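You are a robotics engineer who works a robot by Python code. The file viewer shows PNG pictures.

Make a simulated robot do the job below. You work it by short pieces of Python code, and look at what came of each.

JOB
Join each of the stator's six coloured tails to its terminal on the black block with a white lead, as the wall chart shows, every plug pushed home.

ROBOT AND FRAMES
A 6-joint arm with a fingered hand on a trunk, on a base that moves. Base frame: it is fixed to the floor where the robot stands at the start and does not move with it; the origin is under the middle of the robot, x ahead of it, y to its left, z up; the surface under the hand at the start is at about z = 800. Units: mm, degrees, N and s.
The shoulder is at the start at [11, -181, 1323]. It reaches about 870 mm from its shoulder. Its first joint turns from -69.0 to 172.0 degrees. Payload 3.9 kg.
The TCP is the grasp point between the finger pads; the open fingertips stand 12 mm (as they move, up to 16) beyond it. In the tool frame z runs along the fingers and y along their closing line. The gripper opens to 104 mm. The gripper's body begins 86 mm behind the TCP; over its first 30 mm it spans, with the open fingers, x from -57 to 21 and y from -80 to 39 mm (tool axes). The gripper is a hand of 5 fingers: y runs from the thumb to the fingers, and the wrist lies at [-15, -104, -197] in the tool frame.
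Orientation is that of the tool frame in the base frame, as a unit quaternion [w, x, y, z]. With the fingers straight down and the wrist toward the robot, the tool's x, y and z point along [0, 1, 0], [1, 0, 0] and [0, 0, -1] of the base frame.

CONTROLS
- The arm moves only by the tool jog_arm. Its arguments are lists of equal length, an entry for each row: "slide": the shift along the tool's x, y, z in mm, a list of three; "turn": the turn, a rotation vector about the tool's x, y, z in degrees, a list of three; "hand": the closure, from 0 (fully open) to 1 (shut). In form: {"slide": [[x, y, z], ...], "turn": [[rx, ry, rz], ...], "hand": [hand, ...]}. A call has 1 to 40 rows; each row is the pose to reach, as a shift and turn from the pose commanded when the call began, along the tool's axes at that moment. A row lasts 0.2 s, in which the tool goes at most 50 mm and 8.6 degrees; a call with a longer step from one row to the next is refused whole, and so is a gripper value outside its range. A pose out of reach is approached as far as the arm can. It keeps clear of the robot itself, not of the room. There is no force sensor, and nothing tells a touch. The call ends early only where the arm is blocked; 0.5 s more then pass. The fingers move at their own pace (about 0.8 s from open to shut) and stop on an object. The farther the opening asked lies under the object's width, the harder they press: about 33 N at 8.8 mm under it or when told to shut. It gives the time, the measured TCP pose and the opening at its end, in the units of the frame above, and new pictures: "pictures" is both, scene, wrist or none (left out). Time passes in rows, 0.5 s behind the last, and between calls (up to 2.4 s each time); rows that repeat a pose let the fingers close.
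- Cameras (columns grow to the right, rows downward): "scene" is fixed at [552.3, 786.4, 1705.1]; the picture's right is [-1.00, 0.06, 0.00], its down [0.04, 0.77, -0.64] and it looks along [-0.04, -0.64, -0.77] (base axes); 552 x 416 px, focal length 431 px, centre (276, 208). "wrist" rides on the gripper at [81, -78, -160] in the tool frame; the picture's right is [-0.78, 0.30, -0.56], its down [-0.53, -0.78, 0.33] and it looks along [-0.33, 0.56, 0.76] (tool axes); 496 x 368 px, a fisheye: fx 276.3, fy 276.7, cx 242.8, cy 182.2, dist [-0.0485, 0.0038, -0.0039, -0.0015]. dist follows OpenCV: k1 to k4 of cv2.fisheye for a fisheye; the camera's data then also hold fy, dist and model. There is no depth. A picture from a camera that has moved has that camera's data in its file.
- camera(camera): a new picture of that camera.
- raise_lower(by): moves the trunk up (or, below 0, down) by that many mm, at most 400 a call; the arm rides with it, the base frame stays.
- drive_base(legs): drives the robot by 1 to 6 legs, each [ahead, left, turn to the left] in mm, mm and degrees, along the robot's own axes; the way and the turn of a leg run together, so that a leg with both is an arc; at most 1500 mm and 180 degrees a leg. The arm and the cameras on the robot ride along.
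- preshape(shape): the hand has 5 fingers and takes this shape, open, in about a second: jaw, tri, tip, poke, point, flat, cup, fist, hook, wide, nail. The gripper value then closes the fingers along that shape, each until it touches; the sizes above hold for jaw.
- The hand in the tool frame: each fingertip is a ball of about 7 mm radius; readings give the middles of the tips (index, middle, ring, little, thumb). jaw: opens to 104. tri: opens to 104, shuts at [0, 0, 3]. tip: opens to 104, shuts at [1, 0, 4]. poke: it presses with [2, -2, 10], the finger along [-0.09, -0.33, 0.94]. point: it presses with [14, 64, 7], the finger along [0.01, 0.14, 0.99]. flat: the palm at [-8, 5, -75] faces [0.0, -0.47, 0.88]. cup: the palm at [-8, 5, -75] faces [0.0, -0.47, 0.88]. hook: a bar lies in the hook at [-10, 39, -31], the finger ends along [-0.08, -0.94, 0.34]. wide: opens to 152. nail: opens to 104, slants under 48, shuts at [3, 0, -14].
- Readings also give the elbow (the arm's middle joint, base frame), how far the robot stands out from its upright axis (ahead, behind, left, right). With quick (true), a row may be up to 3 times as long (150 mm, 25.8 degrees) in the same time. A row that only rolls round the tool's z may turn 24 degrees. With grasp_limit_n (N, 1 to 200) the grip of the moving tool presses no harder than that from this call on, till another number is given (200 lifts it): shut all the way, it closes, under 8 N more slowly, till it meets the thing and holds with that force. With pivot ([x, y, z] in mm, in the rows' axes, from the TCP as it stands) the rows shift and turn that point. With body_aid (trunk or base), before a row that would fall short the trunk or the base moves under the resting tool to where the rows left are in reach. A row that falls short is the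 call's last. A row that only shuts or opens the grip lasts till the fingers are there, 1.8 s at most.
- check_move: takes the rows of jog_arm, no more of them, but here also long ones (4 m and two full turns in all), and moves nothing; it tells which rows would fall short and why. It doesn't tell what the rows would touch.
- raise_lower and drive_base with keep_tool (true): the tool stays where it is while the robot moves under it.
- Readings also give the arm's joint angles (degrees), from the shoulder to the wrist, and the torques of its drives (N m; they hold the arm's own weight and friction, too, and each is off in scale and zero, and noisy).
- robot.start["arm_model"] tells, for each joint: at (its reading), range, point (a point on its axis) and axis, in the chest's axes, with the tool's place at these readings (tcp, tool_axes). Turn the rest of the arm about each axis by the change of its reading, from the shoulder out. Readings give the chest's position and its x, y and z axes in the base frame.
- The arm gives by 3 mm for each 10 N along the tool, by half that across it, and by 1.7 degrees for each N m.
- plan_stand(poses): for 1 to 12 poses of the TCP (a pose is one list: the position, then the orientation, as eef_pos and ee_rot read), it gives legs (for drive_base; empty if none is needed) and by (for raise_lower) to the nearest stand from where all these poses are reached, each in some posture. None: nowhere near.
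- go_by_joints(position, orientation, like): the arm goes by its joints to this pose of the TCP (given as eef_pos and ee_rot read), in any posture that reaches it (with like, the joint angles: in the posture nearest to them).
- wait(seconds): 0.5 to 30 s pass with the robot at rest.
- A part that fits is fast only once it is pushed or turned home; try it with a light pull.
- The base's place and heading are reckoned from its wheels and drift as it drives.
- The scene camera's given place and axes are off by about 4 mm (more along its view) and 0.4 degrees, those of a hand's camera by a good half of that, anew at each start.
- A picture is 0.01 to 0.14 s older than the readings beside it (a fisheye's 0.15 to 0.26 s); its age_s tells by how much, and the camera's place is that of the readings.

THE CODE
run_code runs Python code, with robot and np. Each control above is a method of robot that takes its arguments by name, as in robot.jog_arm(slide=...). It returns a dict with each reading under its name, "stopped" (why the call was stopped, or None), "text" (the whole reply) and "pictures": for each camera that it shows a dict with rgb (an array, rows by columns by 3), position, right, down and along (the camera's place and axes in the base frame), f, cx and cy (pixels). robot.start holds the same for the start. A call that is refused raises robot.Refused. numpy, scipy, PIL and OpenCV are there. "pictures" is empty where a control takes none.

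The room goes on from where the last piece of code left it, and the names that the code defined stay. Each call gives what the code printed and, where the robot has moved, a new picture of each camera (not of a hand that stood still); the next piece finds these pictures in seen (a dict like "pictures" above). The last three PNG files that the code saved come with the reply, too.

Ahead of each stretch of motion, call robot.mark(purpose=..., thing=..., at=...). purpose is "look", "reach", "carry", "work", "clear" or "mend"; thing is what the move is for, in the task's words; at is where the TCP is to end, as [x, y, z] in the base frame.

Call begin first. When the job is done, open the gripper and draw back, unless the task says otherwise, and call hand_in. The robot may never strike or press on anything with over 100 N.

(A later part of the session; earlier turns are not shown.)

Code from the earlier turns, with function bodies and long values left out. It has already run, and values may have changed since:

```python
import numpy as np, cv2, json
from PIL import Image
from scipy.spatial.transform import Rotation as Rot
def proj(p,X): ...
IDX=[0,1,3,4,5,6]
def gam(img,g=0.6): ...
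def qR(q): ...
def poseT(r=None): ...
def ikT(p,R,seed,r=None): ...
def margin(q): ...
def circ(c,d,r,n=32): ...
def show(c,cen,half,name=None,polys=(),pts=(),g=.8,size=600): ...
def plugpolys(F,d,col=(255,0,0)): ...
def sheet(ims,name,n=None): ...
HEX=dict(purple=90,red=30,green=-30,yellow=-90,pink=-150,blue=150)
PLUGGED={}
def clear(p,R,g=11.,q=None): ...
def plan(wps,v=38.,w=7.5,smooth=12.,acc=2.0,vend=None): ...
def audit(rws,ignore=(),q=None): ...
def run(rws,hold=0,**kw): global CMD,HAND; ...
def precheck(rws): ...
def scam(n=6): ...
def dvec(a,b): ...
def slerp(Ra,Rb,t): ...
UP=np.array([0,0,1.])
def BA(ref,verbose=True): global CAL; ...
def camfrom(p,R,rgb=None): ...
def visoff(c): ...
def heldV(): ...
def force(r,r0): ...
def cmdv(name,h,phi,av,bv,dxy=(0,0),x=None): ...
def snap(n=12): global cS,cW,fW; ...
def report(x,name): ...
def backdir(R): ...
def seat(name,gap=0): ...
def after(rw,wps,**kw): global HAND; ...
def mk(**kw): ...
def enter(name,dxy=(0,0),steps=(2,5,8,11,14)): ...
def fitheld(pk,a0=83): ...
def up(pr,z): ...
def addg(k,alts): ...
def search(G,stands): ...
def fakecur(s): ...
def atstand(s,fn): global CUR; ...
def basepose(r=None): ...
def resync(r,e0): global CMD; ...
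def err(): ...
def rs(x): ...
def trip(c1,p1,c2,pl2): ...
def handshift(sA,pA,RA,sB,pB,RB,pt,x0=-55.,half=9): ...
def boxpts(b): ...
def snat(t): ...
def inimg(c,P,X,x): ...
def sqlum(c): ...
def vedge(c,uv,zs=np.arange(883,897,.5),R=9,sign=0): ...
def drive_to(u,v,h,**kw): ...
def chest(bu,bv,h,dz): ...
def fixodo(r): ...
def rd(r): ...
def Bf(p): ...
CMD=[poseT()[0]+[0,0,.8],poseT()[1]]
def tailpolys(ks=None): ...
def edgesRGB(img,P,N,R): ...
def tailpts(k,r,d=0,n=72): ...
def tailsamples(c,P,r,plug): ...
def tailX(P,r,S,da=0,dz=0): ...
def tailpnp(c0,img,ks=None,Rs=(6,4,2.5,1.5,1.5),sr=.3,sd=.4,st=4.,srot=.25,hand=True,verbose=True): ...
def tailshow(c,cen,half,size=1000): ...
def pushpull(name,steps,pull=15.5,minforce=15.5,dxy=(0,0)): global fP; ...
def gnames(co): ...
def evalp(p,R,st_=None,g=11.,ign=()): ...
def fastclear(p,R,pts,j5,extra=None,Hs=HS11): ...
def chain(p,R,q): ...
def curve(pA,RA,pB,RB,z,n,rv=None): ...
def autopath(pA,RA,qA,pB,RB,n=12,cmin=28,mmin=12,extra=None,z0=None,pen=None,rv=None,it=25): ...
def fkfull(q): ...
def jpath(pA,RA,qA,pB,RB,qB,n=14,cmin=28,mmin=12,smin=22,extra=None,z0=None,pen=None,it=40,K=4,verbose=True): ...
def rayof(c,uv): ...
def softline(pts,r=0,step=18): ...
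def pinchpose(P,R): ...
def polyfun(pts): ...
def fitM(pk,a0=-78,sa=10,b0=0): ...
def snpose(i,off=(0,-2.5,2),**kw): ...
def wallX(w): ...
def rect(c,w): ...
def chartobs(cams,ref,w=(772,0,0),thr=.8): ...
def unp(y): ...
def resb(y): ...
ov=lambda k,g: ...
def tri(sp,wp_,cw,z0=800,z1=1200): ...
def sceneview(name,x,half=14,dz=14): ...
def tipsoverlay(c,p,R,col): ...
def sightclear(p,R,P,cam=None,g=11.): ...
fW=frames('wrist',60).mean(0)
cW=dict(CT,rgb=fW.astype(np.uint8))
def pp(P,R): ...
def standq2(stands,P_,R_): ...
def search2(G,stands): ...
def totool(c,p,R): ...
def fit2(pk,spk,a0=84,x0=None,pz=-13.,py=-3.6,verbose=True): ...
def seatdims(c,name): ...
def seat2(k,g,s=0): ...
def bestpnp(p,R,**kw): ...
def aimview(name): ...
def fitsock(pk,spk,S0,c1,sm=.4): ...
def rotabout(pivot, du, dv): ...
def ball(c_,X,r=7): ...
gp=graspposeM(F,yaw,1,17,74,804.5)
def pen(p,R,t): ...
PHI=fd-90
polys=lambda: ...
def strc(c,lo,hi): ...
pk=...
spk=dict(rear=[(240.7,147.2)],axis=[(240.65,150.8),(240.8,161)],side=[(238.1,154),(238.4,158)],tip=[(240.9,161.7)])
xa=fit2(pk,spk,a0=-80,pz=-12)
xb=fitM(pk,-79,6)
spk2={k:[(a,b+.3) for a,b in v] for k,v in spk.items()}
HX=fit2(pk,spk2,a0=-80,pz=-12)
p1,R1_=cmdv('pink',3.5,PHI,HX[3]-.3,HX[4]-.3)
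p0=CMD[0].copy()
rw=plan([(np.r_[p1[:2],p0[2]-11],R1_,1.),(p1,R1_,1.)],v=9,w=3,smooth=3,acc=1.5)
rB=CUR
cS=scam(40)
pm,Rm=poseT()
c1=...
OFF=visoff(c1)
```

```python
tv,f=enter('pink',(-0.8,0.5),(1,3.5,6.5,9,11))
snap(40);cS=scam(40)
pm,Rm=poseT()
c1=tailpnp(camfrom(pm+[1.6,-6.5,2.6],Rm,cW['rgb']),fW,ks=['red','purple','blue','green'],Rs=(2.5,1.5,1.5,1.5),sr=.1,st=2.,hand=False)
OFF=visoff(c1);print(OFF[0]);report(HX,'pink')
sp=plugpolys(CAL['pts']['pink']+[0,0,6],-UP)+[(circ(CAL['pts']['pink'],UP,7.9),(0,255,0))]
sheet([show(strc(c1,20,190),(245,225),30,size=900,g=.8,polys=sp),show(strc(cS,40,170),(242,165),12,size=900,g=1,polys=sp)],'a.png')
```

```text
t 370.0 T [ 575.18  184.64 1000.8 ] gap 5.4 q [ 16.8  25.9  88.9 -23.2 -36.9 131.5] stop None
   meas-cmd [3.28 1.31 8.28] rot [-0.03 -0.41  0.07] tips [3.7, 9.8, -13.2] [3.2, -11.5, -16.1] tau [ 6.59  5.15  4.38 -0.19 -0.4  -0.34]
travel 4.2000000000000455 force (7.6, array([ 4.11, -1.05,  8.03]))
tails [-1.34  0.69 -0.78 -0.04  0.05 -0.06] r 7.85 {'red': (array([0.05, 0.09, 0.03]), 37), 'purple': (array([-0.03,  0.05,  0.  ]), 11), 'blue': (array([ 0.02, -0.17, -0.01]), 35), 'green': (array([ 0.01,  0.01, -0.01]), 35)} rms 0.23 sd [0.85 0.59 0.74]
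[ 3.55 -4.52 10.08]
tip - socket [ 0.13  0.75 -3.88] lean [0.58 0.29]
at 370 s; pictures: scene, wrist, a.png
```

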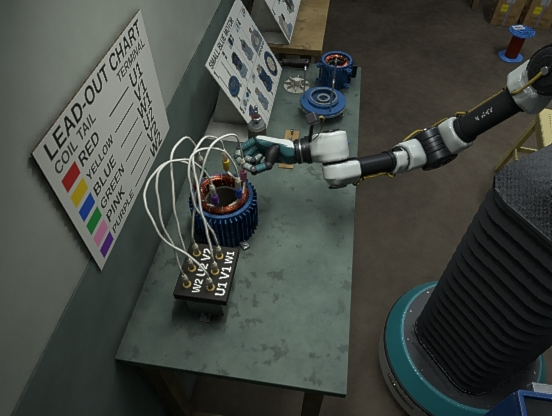

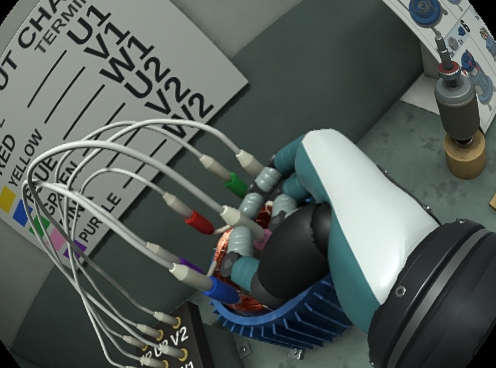

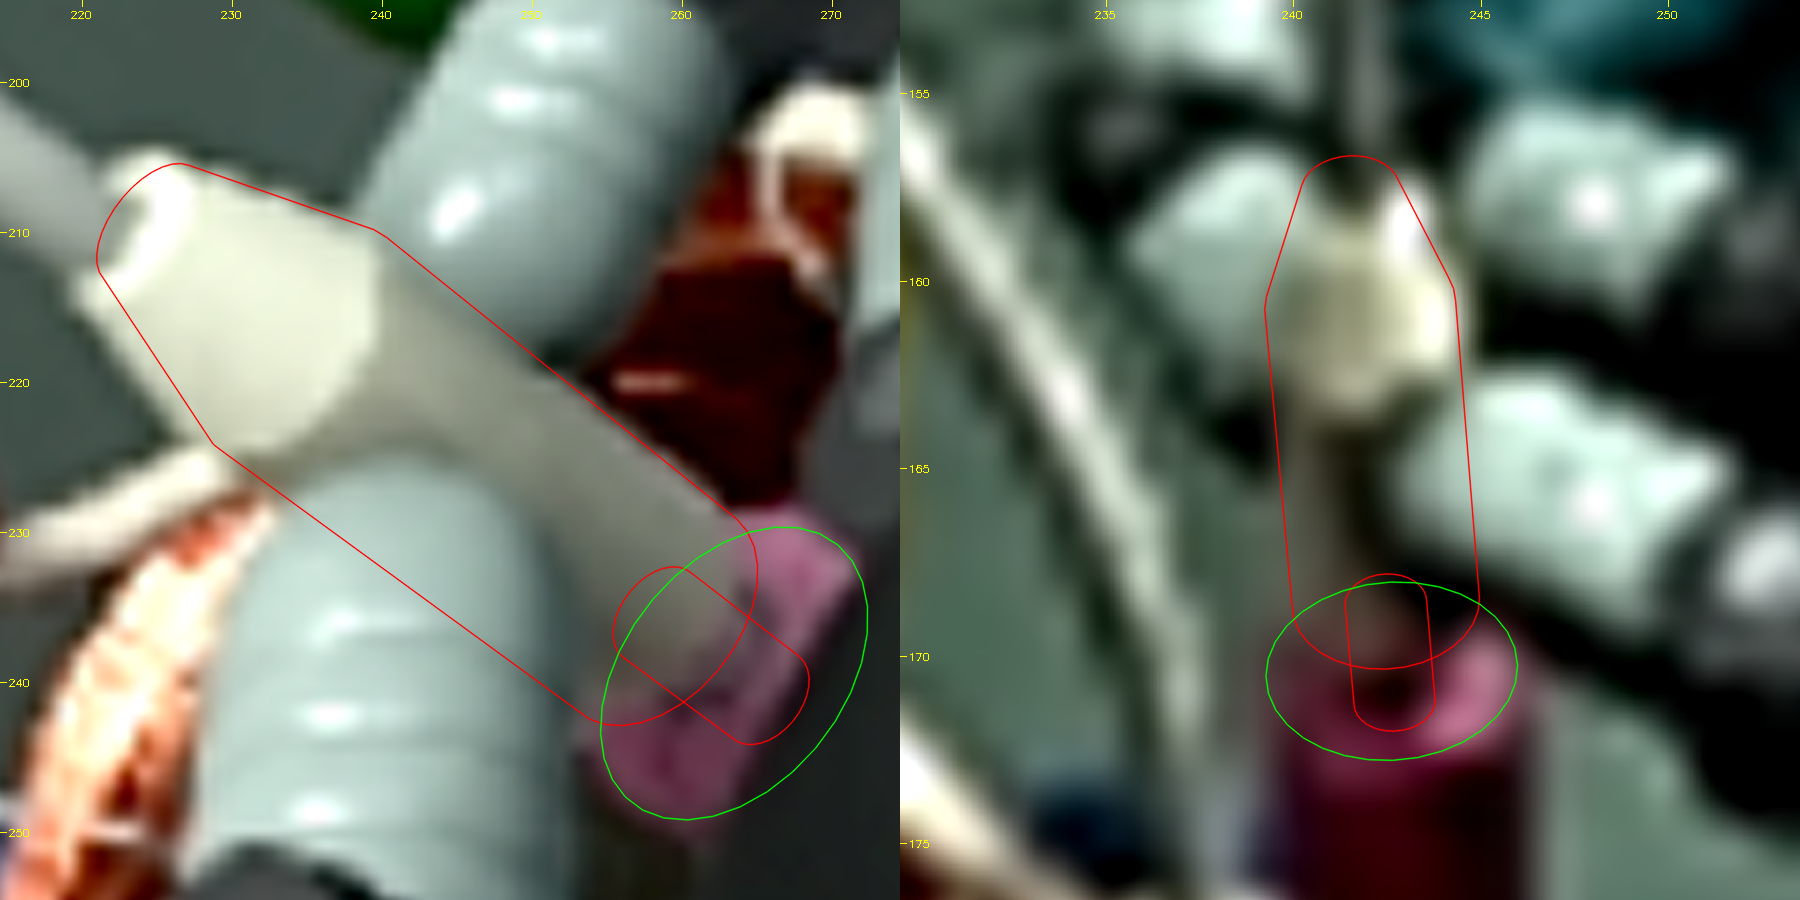

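```python
p2,R2=CMD[0].copy(),CMD[1].copy();z0=poseT()[0][2]
robot.mark(purpose='work',thing='push the plug home in pink',at=Bf(p2-[0,0,16]))
run([(p2-[0,0,z]+np.r_[-.5,-.5,0]*min(1,z/10),R2,1.) for z in (2,5,8,11,14,16)],grasp_limit_n=30)
z1=poseT()[0][2];f=force(CUR,rB);print('travel',z0-z1,f)
snap(40);cS=scam(20)
pm,Rm=poseT()
c1=tailpnp(camfrom(pm+[.4,-5.8,1.8],Rm,cW['rgb']),fW,ks=['red','purple','blue','green'],Rs=(2.5,1.5,1.5,1.5),sr=.1,st=2.,hand=False)
sp=plugpolys(CAL['pts']['pink']+[0,0,1.8],-UP)[:1]+[(circ(CAL['pts']['pink'],UP,7.9),(0,255,0))]
sheet([show(strc(c1,20,190),(240,222),30,size=900,g=.8,polys=sp),show(strc(cS,40,170),(242,165),12,size=900,g=1,polys=sp)],'a.png')
```

```text
t 371.5 T [574.16 185.66 993.2 ] gap 5.3 q [ 16.6  25.7  86.9 -25.4 -34.4 133.6] stop None
   meas-cmd [ 2.77  2.84 16.68] rot [-0.03 -1.07  0.1 ] tips [3.9, 9.9, -12.7] [5.5, -9.6, -16.7] tau [-1.45  1.61 -1.21  1.18 -2.01 -0.78]
travel 7.599999999999909 (20.0, array([ 5.22, -1.72, 20.8 ]))
tails [ 0.57 -0.46  0.58 -0.02  0.   -0.08] r 7.87 {'red': (array([0.05, 0.08, 0.02]), 36), 'purple': (array([0., 0., 0.]), 0), 'blue': (array([-0.07, -0.09, -0.01]), 36), 'green': (array([-0.01,  0.03, -0.02]), 35)} rms 0.23 sd [0.93 0.59 0.74]
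at 372 s; pictures: scene, wrist, a.png
```

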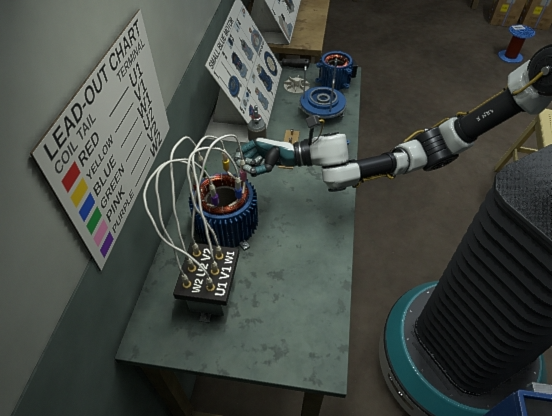

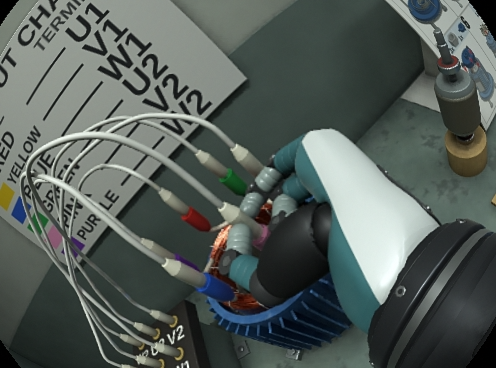

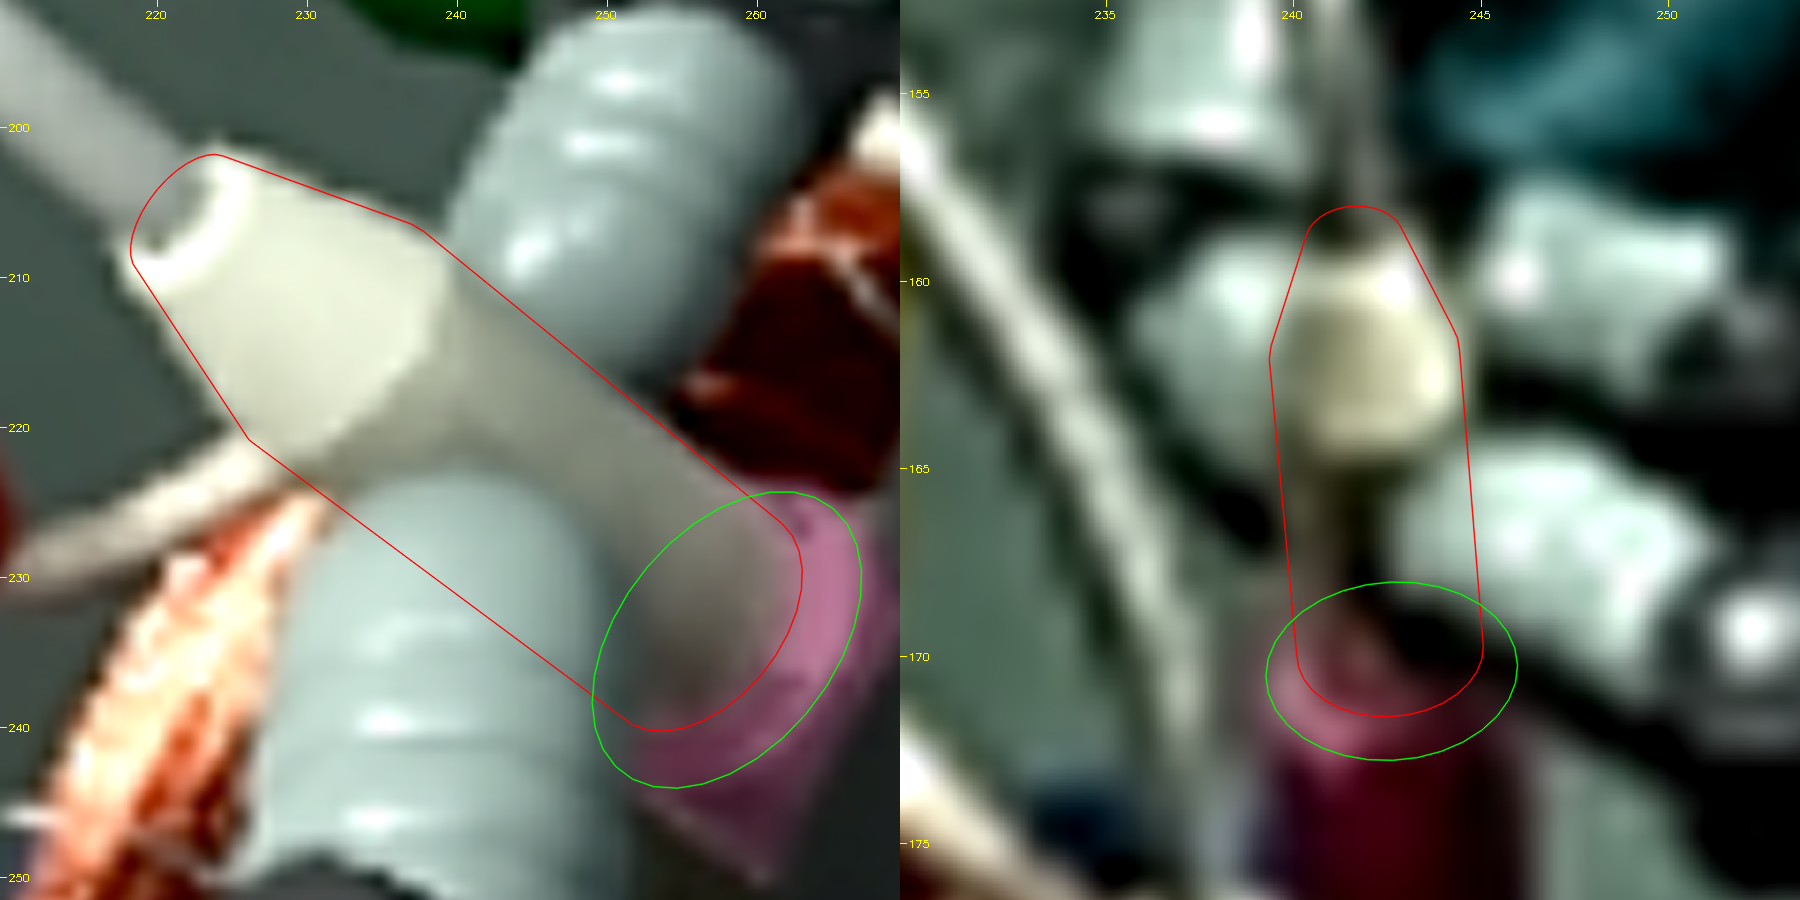

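```python
p2,R2=CMD[0].copy(),CMD[1].copy()
robot.mark(purpose='work',thing='light pull on the plug in pink',at=Bf(p2+[0,0,20]))
run([(p2+np.array([0.3,0.8,20])*z,R2,1.) for z in (.33,.72,1)]);print('rose',poseT()[0][2]-z1,force(CUR,rB))
snap(40)
pm,Rm=poseT()
c1=tailpnp(camfrom(pm+[1,-6.2,2.4],Rm,cW['rgb']),fW,ks=['red','purple','blue','green'],Rs=(2.5,1.5,1.5,1.5),sr=.1,st=2.,hand=False)
sheet([show(strc(c1,20,190),(240,222),30,size=900,g=.8,polys=sp),show(strc(cS,40,170),(242,165),12,size=900,g=1,polys=sp)],'a.png')
```

```text
t 372.6 T [574.11 185.96 995.3 ] gap 4.0 q [ 16.6  25.7  89.  -23.1 -37.3 131.6] stop None
   meas-cmd [ 2.41  2.33 -1.22] rot [ 0.01  0.16 -0.13] tips [2.0, 10.2, -12.6] [2.8, -9.9, -16.3] tau [15.61 10.06 10.77 -1.83  1.42  0.1 ]
rose 2.099999999999909 (-6.5, array([ 2.97,  0.93, -6.7 ]))
tails [-0.3  -0.17 -0.66 -0.05  0.04 -0.09] r 7.87 {'red': (array([0.05, 0.11, 0.02]), 37), 'purple': (array([ 0., -0.,  0.]), 0), 'blue': (array([-0.05, -0.12, -0.01]), 34), 'green': (array([ 0.02,  0.02, -0.01]), 37)} rms 0.22 sd [0.91 0.59 0.76]
at 373 s; pictures: scene, wrist, a.png
```

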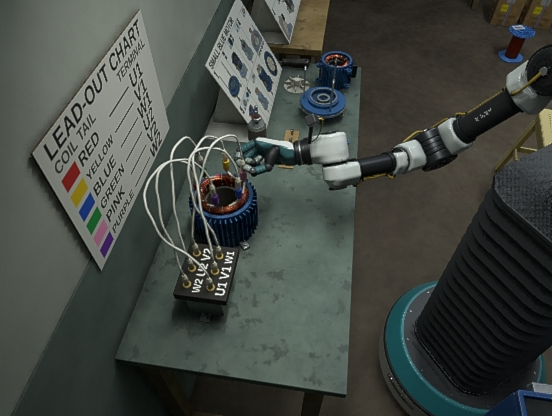

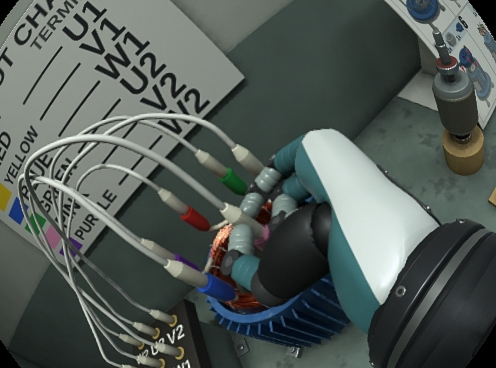

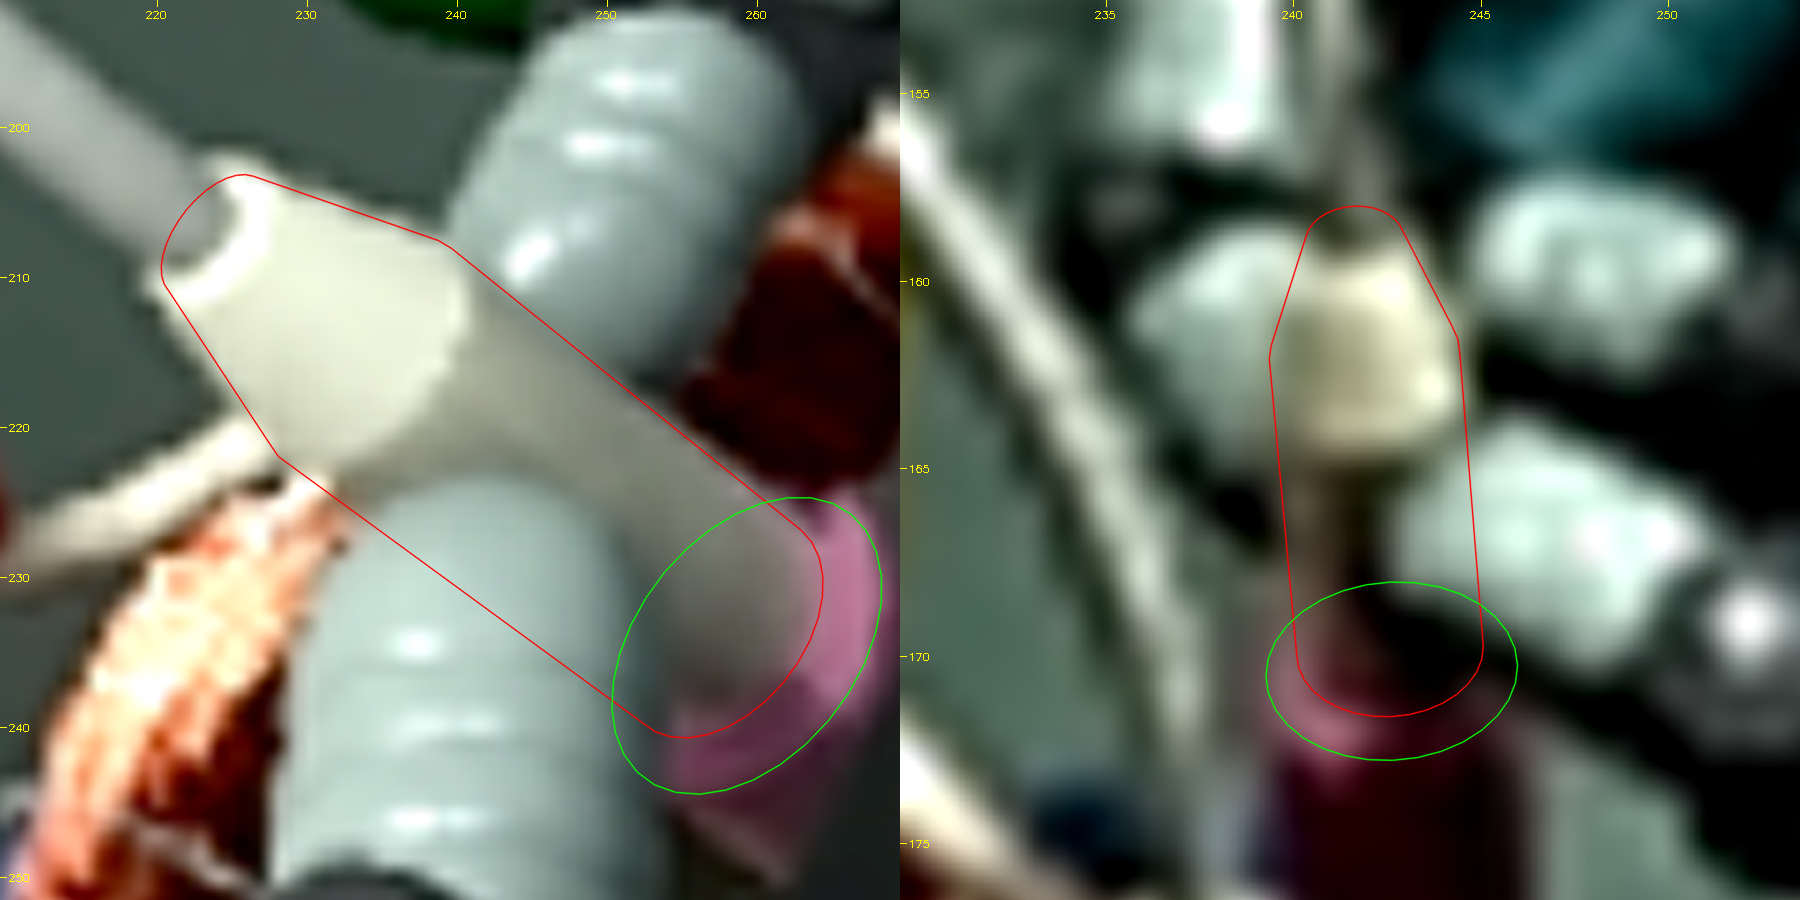

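```python
PLUGGED['pink']=1
bd=backdir(CMD[1]);R0=CMD[1].copy();p0=CMD[0]+[0,0,-3.4];print(bd)
rw=[(p0+[0,0,1.7],R0,1.),(p0,R0,1.),(p0,R0,.77)]
wps=[(p0+bd*12+[0,0,4],R0,.77),(p0+bd*32+[0,0,14],R0,.77),(p0+bd*55+[0,0,32],R0,.72),(p0+bd*90+[-12,0,58],R0,.35),(p0+bd*125+[-25,0,80],R0,0.)]
rw=after(rw,wps,v=24,smooth=5,acc=3)
audit(rw,ignore=('p_pink','t_pink'));precheck(rw)
for p,R,h in rw:
    c=clear(p,R,max(104*(1-h),11));print(p.round(),round(h,2),{k:round(v[0]) for k,v in c.items() if v[0]<30})
```

```text
[-0.69 -0.73 -0.  ]
13 rows; joint margins [-99. -99. -99. -99. -99. -99.] end q [-18.6   63.47 122.19 -25.35 -47.88 175.32] | near: {'p_yellow': (15.9, 'row2', 's2'), 't_yellow': (16.7, 'row2', 's2'), 'stator': (20.2, 'row2', 's39')}
check: would fall short: row 11, 12, 13 (row 11: joint 6 at its end (1 is at the shoulder); short by 17.0 mm and 0.0 degrees; the last pose is in reach with the trunk moved by 50.0 mm; with body_aid the robot looks for a place from which the rows are in reach)
[572. 184. 995.] 1.0 {'stator': 21, 't_yellow': 22, 't_pink': 5, 'p_yellow': 20, 'p_pink': -4}
[572. 184. 993.] 1.0 {'stator': 20, 't_yellow': 22, 't_pink': 4, 'p_yellow': 20, 'p_pink': -4}
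[572. 184. 993.] 0.77 {'stator': 20, 't_yellow': 17, 't_pink': 5, 'p_yellow': 16, 'p_pink': 3}
[568. 180. 995.] 0.77 {'stator': 25, 't_yellow': 20, 't_pink': 8, 'p_yellow': 19, 'p_pink': 3}
[ 560.  171. 1000.] 0.77 {'t_pink': 16, 'p_yellow': 28, 'p_pink': 10}
[ 547.  158. 1010.] 0.76 {'p_pink': 26}
[ 534.  145. 1024.] 0.72 {}
[ 519.  133. 1036.] 0.57 {}
[ 503.  122. 1048.] 0.4 {}
[ 486.  110. 1058.] 0.24 {}
[ 472.  101. 1066.] 0.11 {}
[ 463.   95. 1071.] 0.03 {}
[ 461.   93. 1073.] 0.0 {}
at 373 s; pictures: scene, wrist
```

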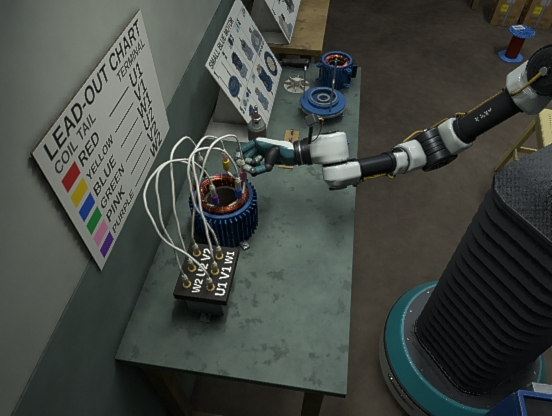

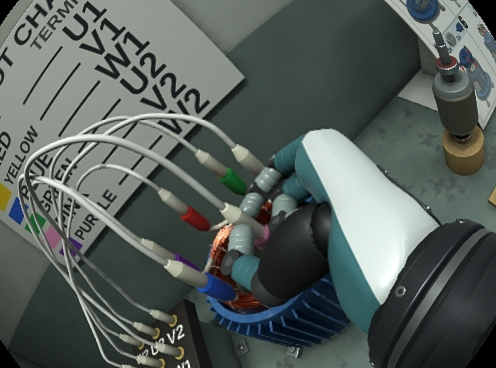

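```python
Rg=gp[1]
rw0=[(p0+[0,0,1.7],R0,1.),(p0,R0,1.),(p0,R0,.77)]
for k in (.25,.35,.45):
    wps=[(p0+bd*12+[0,0,4],R0,.77),(p0+bd*32+[0,0,14],R0,.77),(p0+bd*55+[0,0,32],slerp(R0,Rg,k*.2),.72),(p0+bd*90+[-12,0,58],slerp(R0,Rg,k*.6),.35),(p0+bd*120+[-25,0,80],slerp(R0,Rg,k),0.)]
    rw=after(rw0,wps,v=26,w=6,smooth=5,acc=3)
    audit(rw,ignore=('p_pink','t_pink'))
    if k==.35: rwF=rw
precheck(rwF)
for p,R,h in rwF:
    c=clear(p,R,max(104*(1-h),11));print(p.round(),round(h,2),{k:round(v[0]) for k,v in c.items() if v[0]<60})
```

```text
13 rows; joint margins [-99. -99. -99. -99. -99. -99.] end q [-11.74  69.15 129.84  12.67 -58.75 130.74] | near: {'p_yellow': (15.9, 'row2', 's2'), 't_yellow': (16.7, 'row2', 's2'), 'stator': (20.2, 'row2', 's39')}
14 rows; joint margins [-99. -99. -99. -99. -99. -99.] end q [-20.67  93.95 128.9   18.87 -53.39 143.45] | near: {'p_yellow': (15.9, 'row2', 's2'), 't_yellow': (16.7, 'row2', 's2'), 'stator': (20.2, 'row2', 's39')}
15 rows; joint margins [-99. -99. -99. -99. -99. -99.] end q [ 15.08  50.61 127.62  26.34 -89.24  86.72] | near: {'p_yellow': (15.9, 'row2', 's2'), 't_yellow': (16.7, 'row2', 's2'), 'stator': (20.2, 'row2', 's39')}
check: would fall short: row 11, 12, 13, 14 (row 11: the arm can't take that pose from this posture; short by 17.0 mm and 5.0 degrees; the last pose is in reach with the trunk moved by 100.0 mm; with body_aid the robot looks for a place from which the rows are in reach)
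[572. 184. 995.] 1.0 {'stator': 21, 't_yellow': 22, 't_pink': 5, 't_blue': 34, 'p_yellow': 20, 'p_blue': 33, 'p_pink': -4}
[572. 184. 993.] 1.0 {'stator': 20, 't_yellow': 22, 't_pink': 4, 't_blue': 33, 'p_yellow': 20, 'p_blue': 33, 'p_pink': -4}
[572. 184. 993.] 0.77 {'stator': 20, 't_yellow': 17, 't_pink': 5, 't_blue': 32, 'p_yellow': 16, 'p_blue': 31, 'p_pink': 3}
[568. 180. 995.] 0.77 {'stator': 25, 't_yellow': 20, 't_pink': 8, 't_blue': 37, 'p_yellow': 19, 'p_blue': 37, 'p_pink': 3}
[ 560.  171. 1000.] 0.77 {'stator': 38, 't_yellow': 30, 't_pink': 16, 't_blue': 50, 'p_yellow': 28, 'p_blue': 49, 'p_pink': 10}
[ 547.  158. 1010.] 0.76 {'stator': 55, 't_yellow': 48, 't_pink': 34, 'p_yellow': 43, 'p_pink': 25}
[ 535.  145. 1023.] 0.72 {'t_pink': 56, 'p_yellow': 57, 'p_pink': 41}
[ 522.  135. 1034.] 0.6 {'p_pink': 58}
[ 509.  126. 1043.] 0.46 {}
[ 495.  117. 1053.] 0.33 {}
[ 483.  109. 1061.] 0.2 {}
[ 472.  102. 1068.] 0.09 {}
[ 466.   98. 1072.] 0.02 {}
[ 464.   97. 1073.] 0.0 {}
at 373 s; pictures: scene, wrist
```

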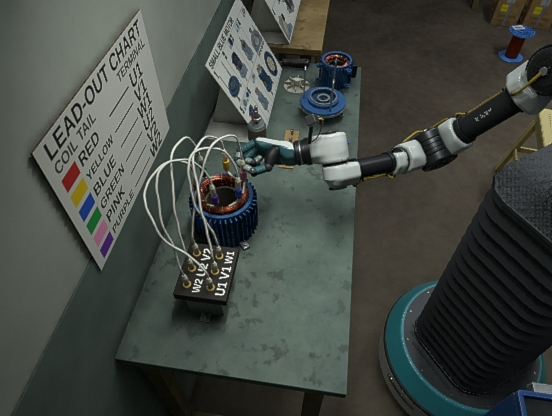

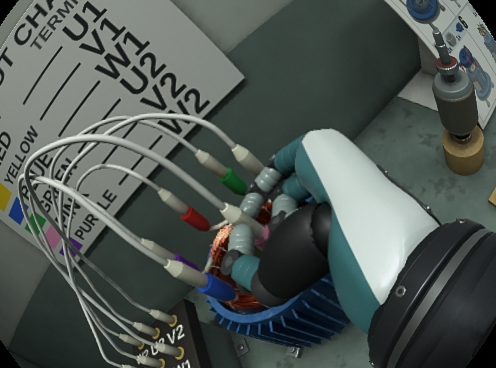

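```python
for e,k in (((480,85,1015),.3),((480,85,1015),.4),((485,80,1025),.3),((490,75,1020),.25),((470,90,1000),.35)):
    e=np.array(e,float);m=p0+bd*55+[0,0,22]
    wps=[(p0+bd*12+[0,0,4],R0,.77),(p0+bd*32+[0,0,13],R0,.77),(m,slerp(R0,Rg,k*.2),.72),((m+e)/2+[0,0,4],slerp(R0,Rg,k*.6),.35),(e,slerp(R0,Rg,k),0.)]
    rw=after(rw0,wps,v=26,w=6,smooth=5,acc=3)
    print(e,k);q=audit(rw,ignore=('p_pink','t_pink'));print('   end',{k_:round(v[0]) for k_,v in clear(rw[-1][0],rw[-1][1],104,q).items() if v[0]<90})
```

```text
[ 480.   85. 1015.] 0.3
13 rows; joint margins [-99. -99. -99. -99. -99. -99.] end q [-25.81  83.01 118.97   0.47 -43.45 150.31] | near: {'p_yellow': (15.9, 'row2', 's2'), 't_yellow': (16.7, 'row2', 's2'), 'stator': (20.2, 'row2', 's39')}
   end {}
[ 480.   85. 1015.] 0.4
14 rows; joint margins [-99. -99. -99. -99. -99. -99.] end q [-25.21  89.05 120.42  12.61 -46.21 139.17] | near: {'p_yellow': (15.9, 'row2', 's2'), 't_yellow': (16.7, 'row2', 's2'), 'stator': (20.2, 'row2', 's39')}
   end {}
[ 485.   80. 1025.] 0.3
13 rows; joint margins [-99. -99. -99. -99. -99. -99.] end q [-30.02  90.54 116.96  -3.63 -43.9  162.47] | near: {'p_yellow': (15.9, 'row2', 's2'), 't_yellow': (16.7, 'row2', 's2'), 'stator': (20.2, 'row2', 's39')}
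   end {}
[ 490.   75. 1020.] 0.25
12 rows; joint margins [-99. -99. -99. -99. -99. -99.] end q [-20.72  72.55 116.98  -0.21 -42.87 144.7 ] | near: {'p_yellow': (15.9, 'row2', 's2'), 't_yellow': (16.7, 'row2', 's2'), 'stator': (20.2, 'row2', 's39')}
   end {}
[ 470.   90. 1000.] 0.35
14 rows; joint margins [-99. -99. -99. -99. -99. -99.] end q [-27.99  84.9  119.57   1.02 -46.19 148.82] | near: {'p_yellow': (15.9, 'row2', 's2'), 't_yellow': (16.7, 'row2', 's2'), 'stator': (20.2, 'row2', 's39')}
   end {}
at 373 s; pictures: none, as the robot has not moved
```

```python
cand=[]
for e in ((480,130,1030),(470,140,1020),(480,110,1020),(465,160,1030),(490,100,1030),(455,140,1000)):
    for k in (.3,.45,.6):
        for yw in (0,-20,-40):
            R=Rot.from_euler('z',yw,degrees=True).as_matrix()@slerp(R0,Rg,k);p=np.array(e,float)
            q,er=ikT(p,R,np.array([8,38,0,108,-10,-60,100.]))
            if er<1:
                sv=fkfull(q)[4];c=clear(p,R,104,q);mc=min(v[0] for v in c.values())
                cand.append((e,k,yw,round(margin(q).min()),round(sv),round(mc),q[IDX].round().tolist()))
for c in cand:
    if c[3]>22 and c[4]>50 and c[5]>55: print(c)
```

```text
((480, 130, 1030), 0.3, -20, 28, 71, 98, [13.0, 28.0, 116.0, -19.0, -83.0, 104.0])
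((480, 130, 1030), 0.3, -40, 24, 98, 101, [24.0, 13.0, 105.0, -43.0, -90.0, 107.0])
((480, 130, 1030), 0.45, -20, 23, 69, 90, [20.0, 27.0, 114.0, -14.0, -92.0, 86.0])
((470, 140, 1020), 0.3, -20, 27, 75, 94, [13.0, 24.0, 117.0, -22.0, -82.0, 103.0])
((470, 140, 1020), 0.45, -20, 24, 72, 85, [20.0, 24.0, 115.0, -17.0, -91.0, 85.0])
((480, 110, 1020), 0.3, -20, 27, 63, 114, [8.0, 34.0, 117.0, -15.0, -81.0, 110.0])
((480, 110, 1020), 0.3, -40, 25, 94, 100, [20.0, 17.0, 107.0, -39.0, -90.0, 109.0])
((480, 110, 1020), 0.45, -20, 25, 61, 105, [15.0, 33.0, 116.0, -9.0, -90.0, 92.0])
((465, 160, 1030), 0.3, -20, 28, 81, 85, [17.0, 18.0, 116.0, -26.0, -83.0, 98.0])
((465, 160, 1030), 0.45, 0, 23, 51, 58, [13.0, 39.0, 121.0, 6.0, -82.0, 83.0])
((490, 100, 1030), 0.3, -20, 27, 57, 111, [9.0, 38.0, 117.0, -12.0, -81.0, 112.0])
((490, 100, 1030), 0.3, -40, 24, 92, 92, [21.0, 20.0, 106.0, -36.0, -91.0, 109.0])
((490, 100, 1030), 0.45, -20, 25, 57, 112, [16.0, 37.0, 115.0, -6.0, -90.0, 93.0])
((455, 140, 1000), 0.3, -20, 26, 77, 103, [9.0, 22.0, 118.0, -25.0, -80.0, 104.0])
((455, 140, 1000), 0.45, -20, 25, 73, 93, [15.0, 22.0, 117.0, -19.0, -90.0, 87.0])
((455, 140, 1000), 0.6, 0, 24, 51, 59, [13.0, 38.0, 120.0, 8.0, -88.0, 70.0])
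at 373 s; pictures: none, as the robot has not moved
```

```python
Re=Rot.from_euler('z',-22,degrees=True).as_matrix()@slerp(R0,Rg,.25);e=np.array([478,122,1030.])
m=p0+bd*52+[0,0,21]
wps=[(p0+bd*12+[0,0,4],R0,.77),(p0+bd*30+[0,0,12],R0,.77),(m,slerp(R0,Re,.25),.72),((m+e)/2+[0,0,2],slerp(R0,Re,.65),.38),(e,Re,0.)]
rwF=after(rw0,wps,v=26,w=6,smooth=5,acc=3)
audit(rwF,ignore=('p_pink','t_pink'));ok=precheck(rwF)
q=np.array(CUR['joint angles'])
for p,R,h in rwF:
    q,_=ikT(p,R,q);c=clear(p,R,max(104*(1-h),11),q);print(p.round(),round(h,2),q[IDX].round(),{k:round(v[0]) for k,v in c.items() if v[0]<60})
```

```text
12 rows; joint margins [ 74.44  36.13  27.57 140.57  34.16  37.52] end q [ 11.19  27.35 116.43 -22.71 -80.84 111.08] | near: {'p_yellow': (15.9, 'row2', 's2'), 't_yellow': (16.7, 'row2', 's2'), 'stator': (20.2, 'row2', 's39')}
check: every row is in reach
[572. 184. 995.] 1.0 [ 16.  26.  89. -23. -37. 133.] {'stator': 21, 't_yellow': 22, 't_pink': 5, 't_blue': 34, 'p_yellow': 20, 'p_blue': 33, 'p_pink': -4}
[572. 184. 993.] 1.0 [ 16.  26.  89. -23. -36. 133.] {'stator': 20, 't_yellow': 22, 't_pink': 4, 't_blue': 33, 'p_yellow': 20, 'p_blue': 33, 'p_pink': -4}
[572. 184. 993.] 0.77 [ 16.  26.  89. -23. -36. 133.] {'stator': 20, 't_yellow': 17, 't_pink': 5, 't_blue': 32, 'p_yellow': 16, 'p_blue': 31, 'p_pink': 3}
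[568. 180. 995.] 0.77 [ 15.  27.  90. -23. -37. 133.] {'stator': 26, 't_yellow': 20, 't_pink': 8, 't_blue': 37, 'p_yellow': 19, 'p_blue': 37, 'p_pink': 3}
[ 559.  170. 1000.] 0.77 [ 12.  29.  93. -22. -38. 134.] {'stator': 39, 't_yellow': 31, 't_pink': 17, 't_blue': 51, 'p_yellow': 28, 'p_blue': 50, 'p_pink': 11}
[ 546.  157. 1008.] 0.75 [  9.  32.  99. -20. -43. 134.] {'stator': 54, 't_yellow': 49, 't_pink': 34, 'p_yellow': 45, 'p_pink': 27}
[ 534.  145. 1015.] 0.69 [  8.  33. 104. -18. -52. 130.] {'t_pink': 53, 'p_pink': 44}
[ 519.  139. 1020.] 0.52 [  9.  32. 108. -18. -61. 125.] {}
[ 504.  133. 1025.] 0.33 [ 10.  31. 112. -19. -69. 120.] {}
[ 489.  127. 1028.] 0.15 [ 10.  29. 115. -21. -76. 115.] {}
[ 481.  123. 1029.] 0.04 [ 11.  28. 116. -22. -80. 112.] {}
[ 478.  122. 1030.] 0.0 [ 11.  27. 116. -23. -81. 111.] {}
at 373 s; pictures: scene, wrist
```

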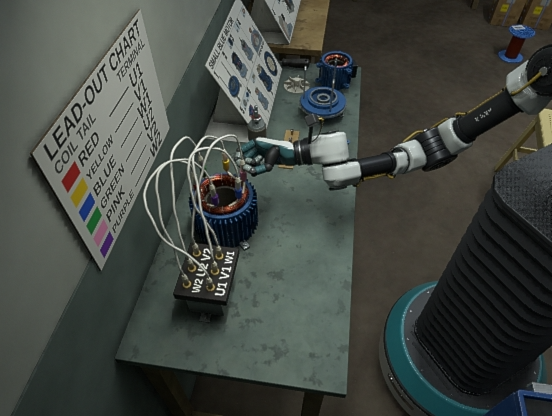

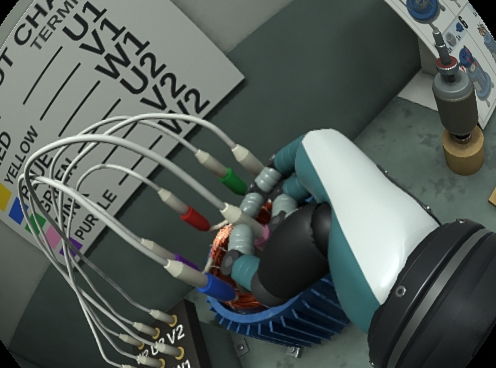

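```python
robot.mark(purpose='clear',thing='plug in the pink tail',at=Bf(e))
run(rwF,grasp_limit_n=15)
snap(40);cS=scam(30)
pm,Rm=poseT()
c1=bestpnp(pm+[1,-5,2.5],Rm)
allp=sum([seat(k,1.8) for k in HEX],[])
cen=proj(c1,np.array([615,200,1000.]))
sheet([show(c1,cen,70,size=950,g=.7),show(c1,cen,70,size=950,g=.7,polys=allp)],'a.png')
sheet([show(cS,(205,215),95,size=950,g=.7),show(c1,proj(c1,np.array([615,400,915.])),45,size=950,g=.7)],'b.png')
```

```text
t 376.0 T [ 482.31  121.98 1031.8 ] gap 99.1 q [ 12.4  26.5 116.1 -23.3 -81.3 109.8] stop None
   meas-cmd [ 4.31 -0.02  1.8 ] rot [-0.21 -0.07 -0.12] tips [-0.3, 57.1, 2.6] [-0.1, -58.4, 2.5] tau [10.33  7.77  6.11 -1.21  0.38 -0.14]
0 212 [ 3.16 -4.14  4.17]
-1.5 212 [ 3.39 -4.12  3.81]
1.5 212 [ 2.94 -4.17  4.52]
-3 212 [ 3.61 -4.09  3.46]
tails [-2.14  0.83 -0.15  0.08  0.03 -0.02] r 7.91 {'purple': (array([ 0.08, -0.28, -0.01]), 18), 'red': (array([-0.01, -0.06, -0.02]), 34), 'green': (array([-0.03,  0.49,  0.  ]), 32), 'yellow': (array([ 0.12, -0.3 ,  0.04]), 35), 'pink': (array([-0.06,  0.21,  0.  ]), 37), 'blue': (array([-0.01, -0.09, -0.  ]), 36)} rms 0.27 sd [0.92 0.63 0.96]
at 376 s; pictures: scene, wrist, a.png, b.png
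```

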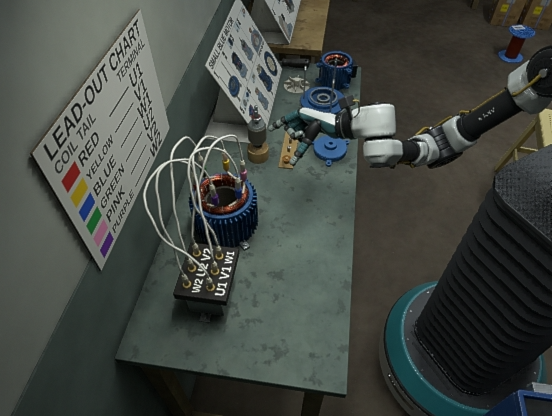

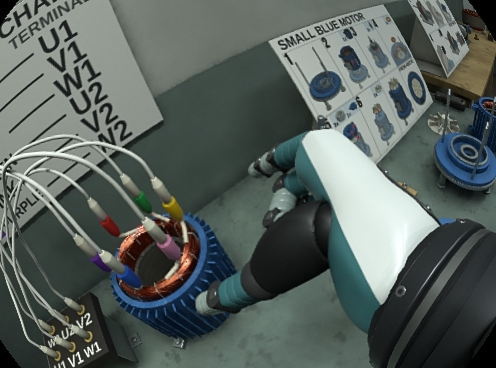

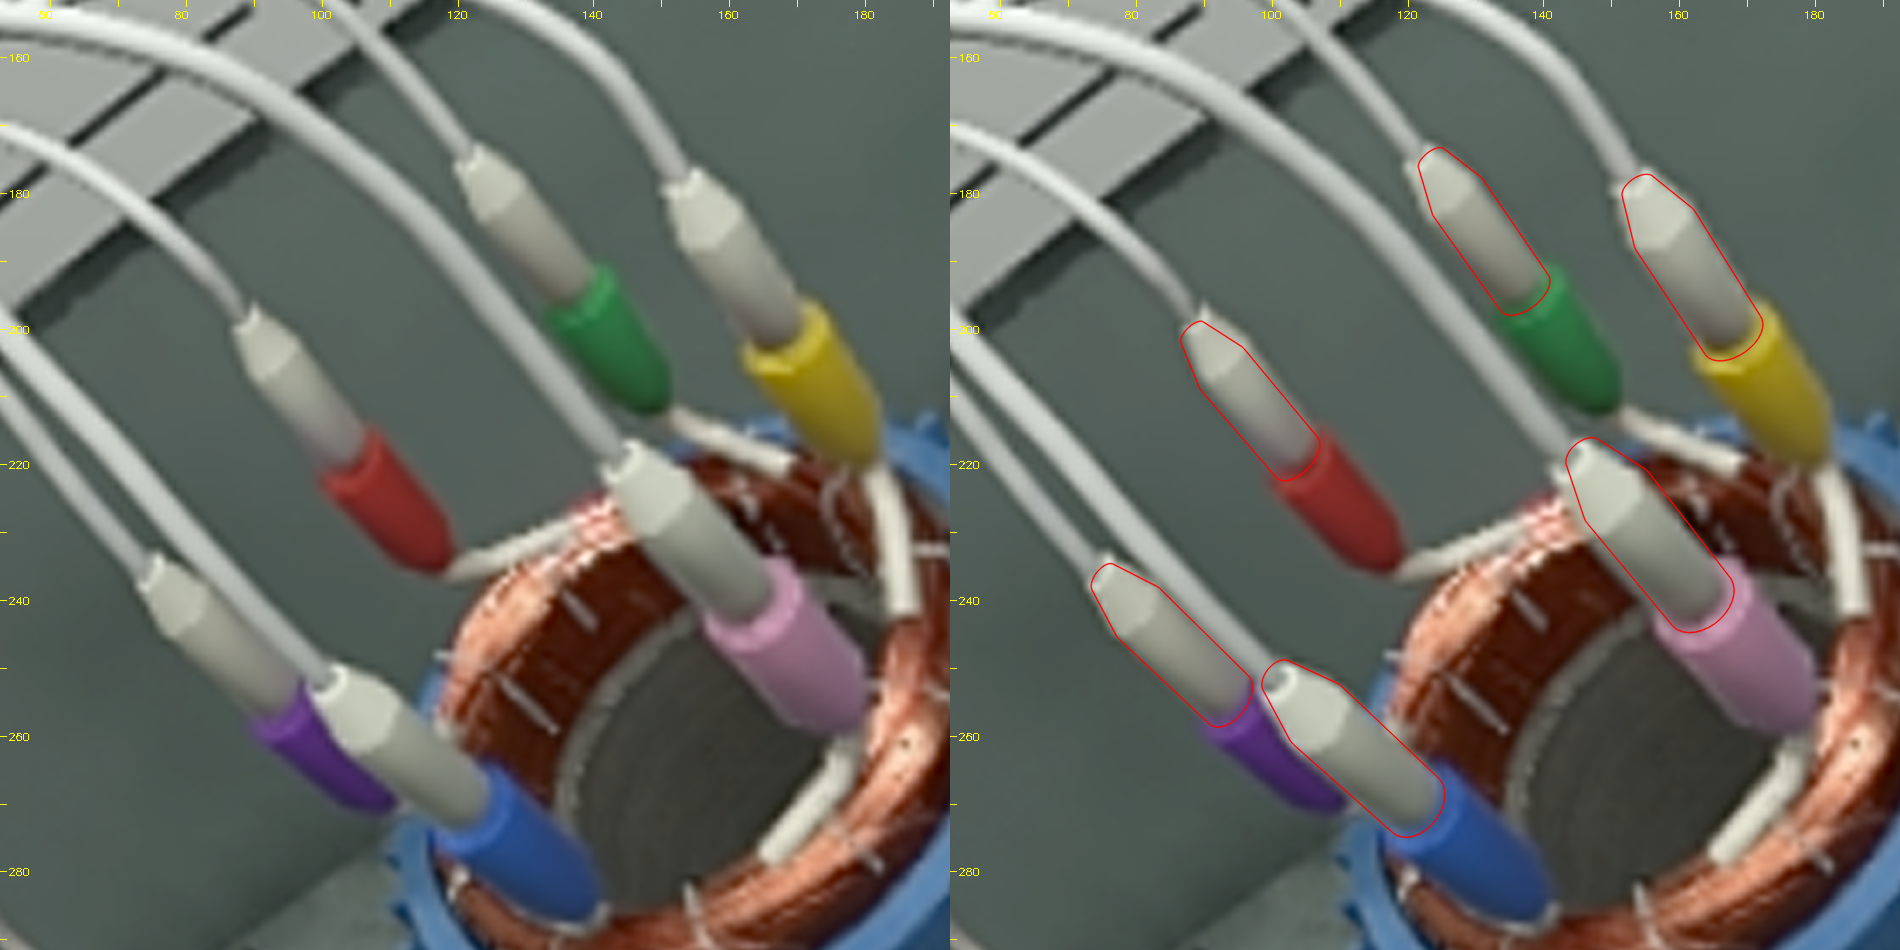

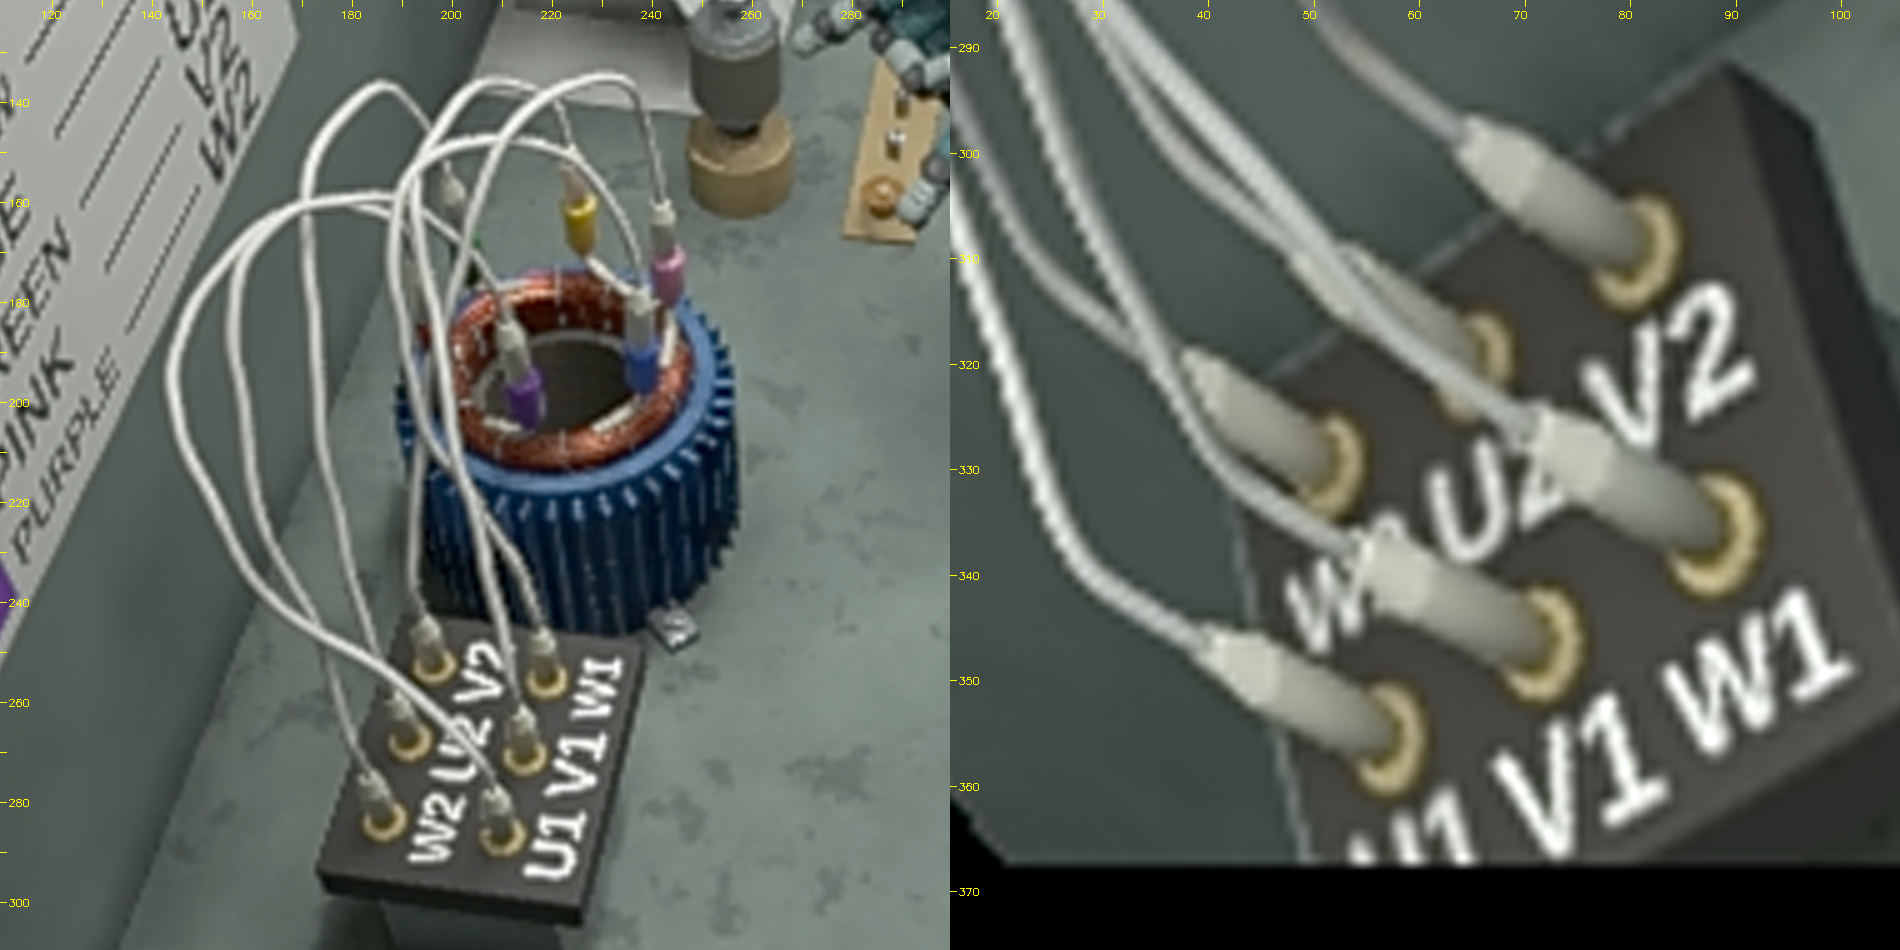

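```python
T6=['U1','V1','W1','W2','U2','V2']
bp=sum([seat(k,1.0) for k in T6],[])
s0=robot.start['pictures']['scene']['rgb'];s1=cS['rgb']
Image.fromarray(np.hstack([cv2.resize(gam(s,.8),None,fx=1.7,fy=1.7,interpolation=cv2.INTER_CUBIC) for s in (s0,s1)])).save('a.png')
sheet([show(c1,proj(c1,np.array([615,400,915.])),42,size=640,g=.7,polys=bp),show(cS,(200,265),32,size=640,g=.7,polys=bp),show(cS,(100,140),110,size=640,g=.8)],'b.png')
sheet([show(c1,(75,200),80,size=950,g=.7),show(cS,(190,170),45,size=950,g=.9)],'c.png')
```

```text
at 376 s; pictures: a.png, b.png, c.png
```

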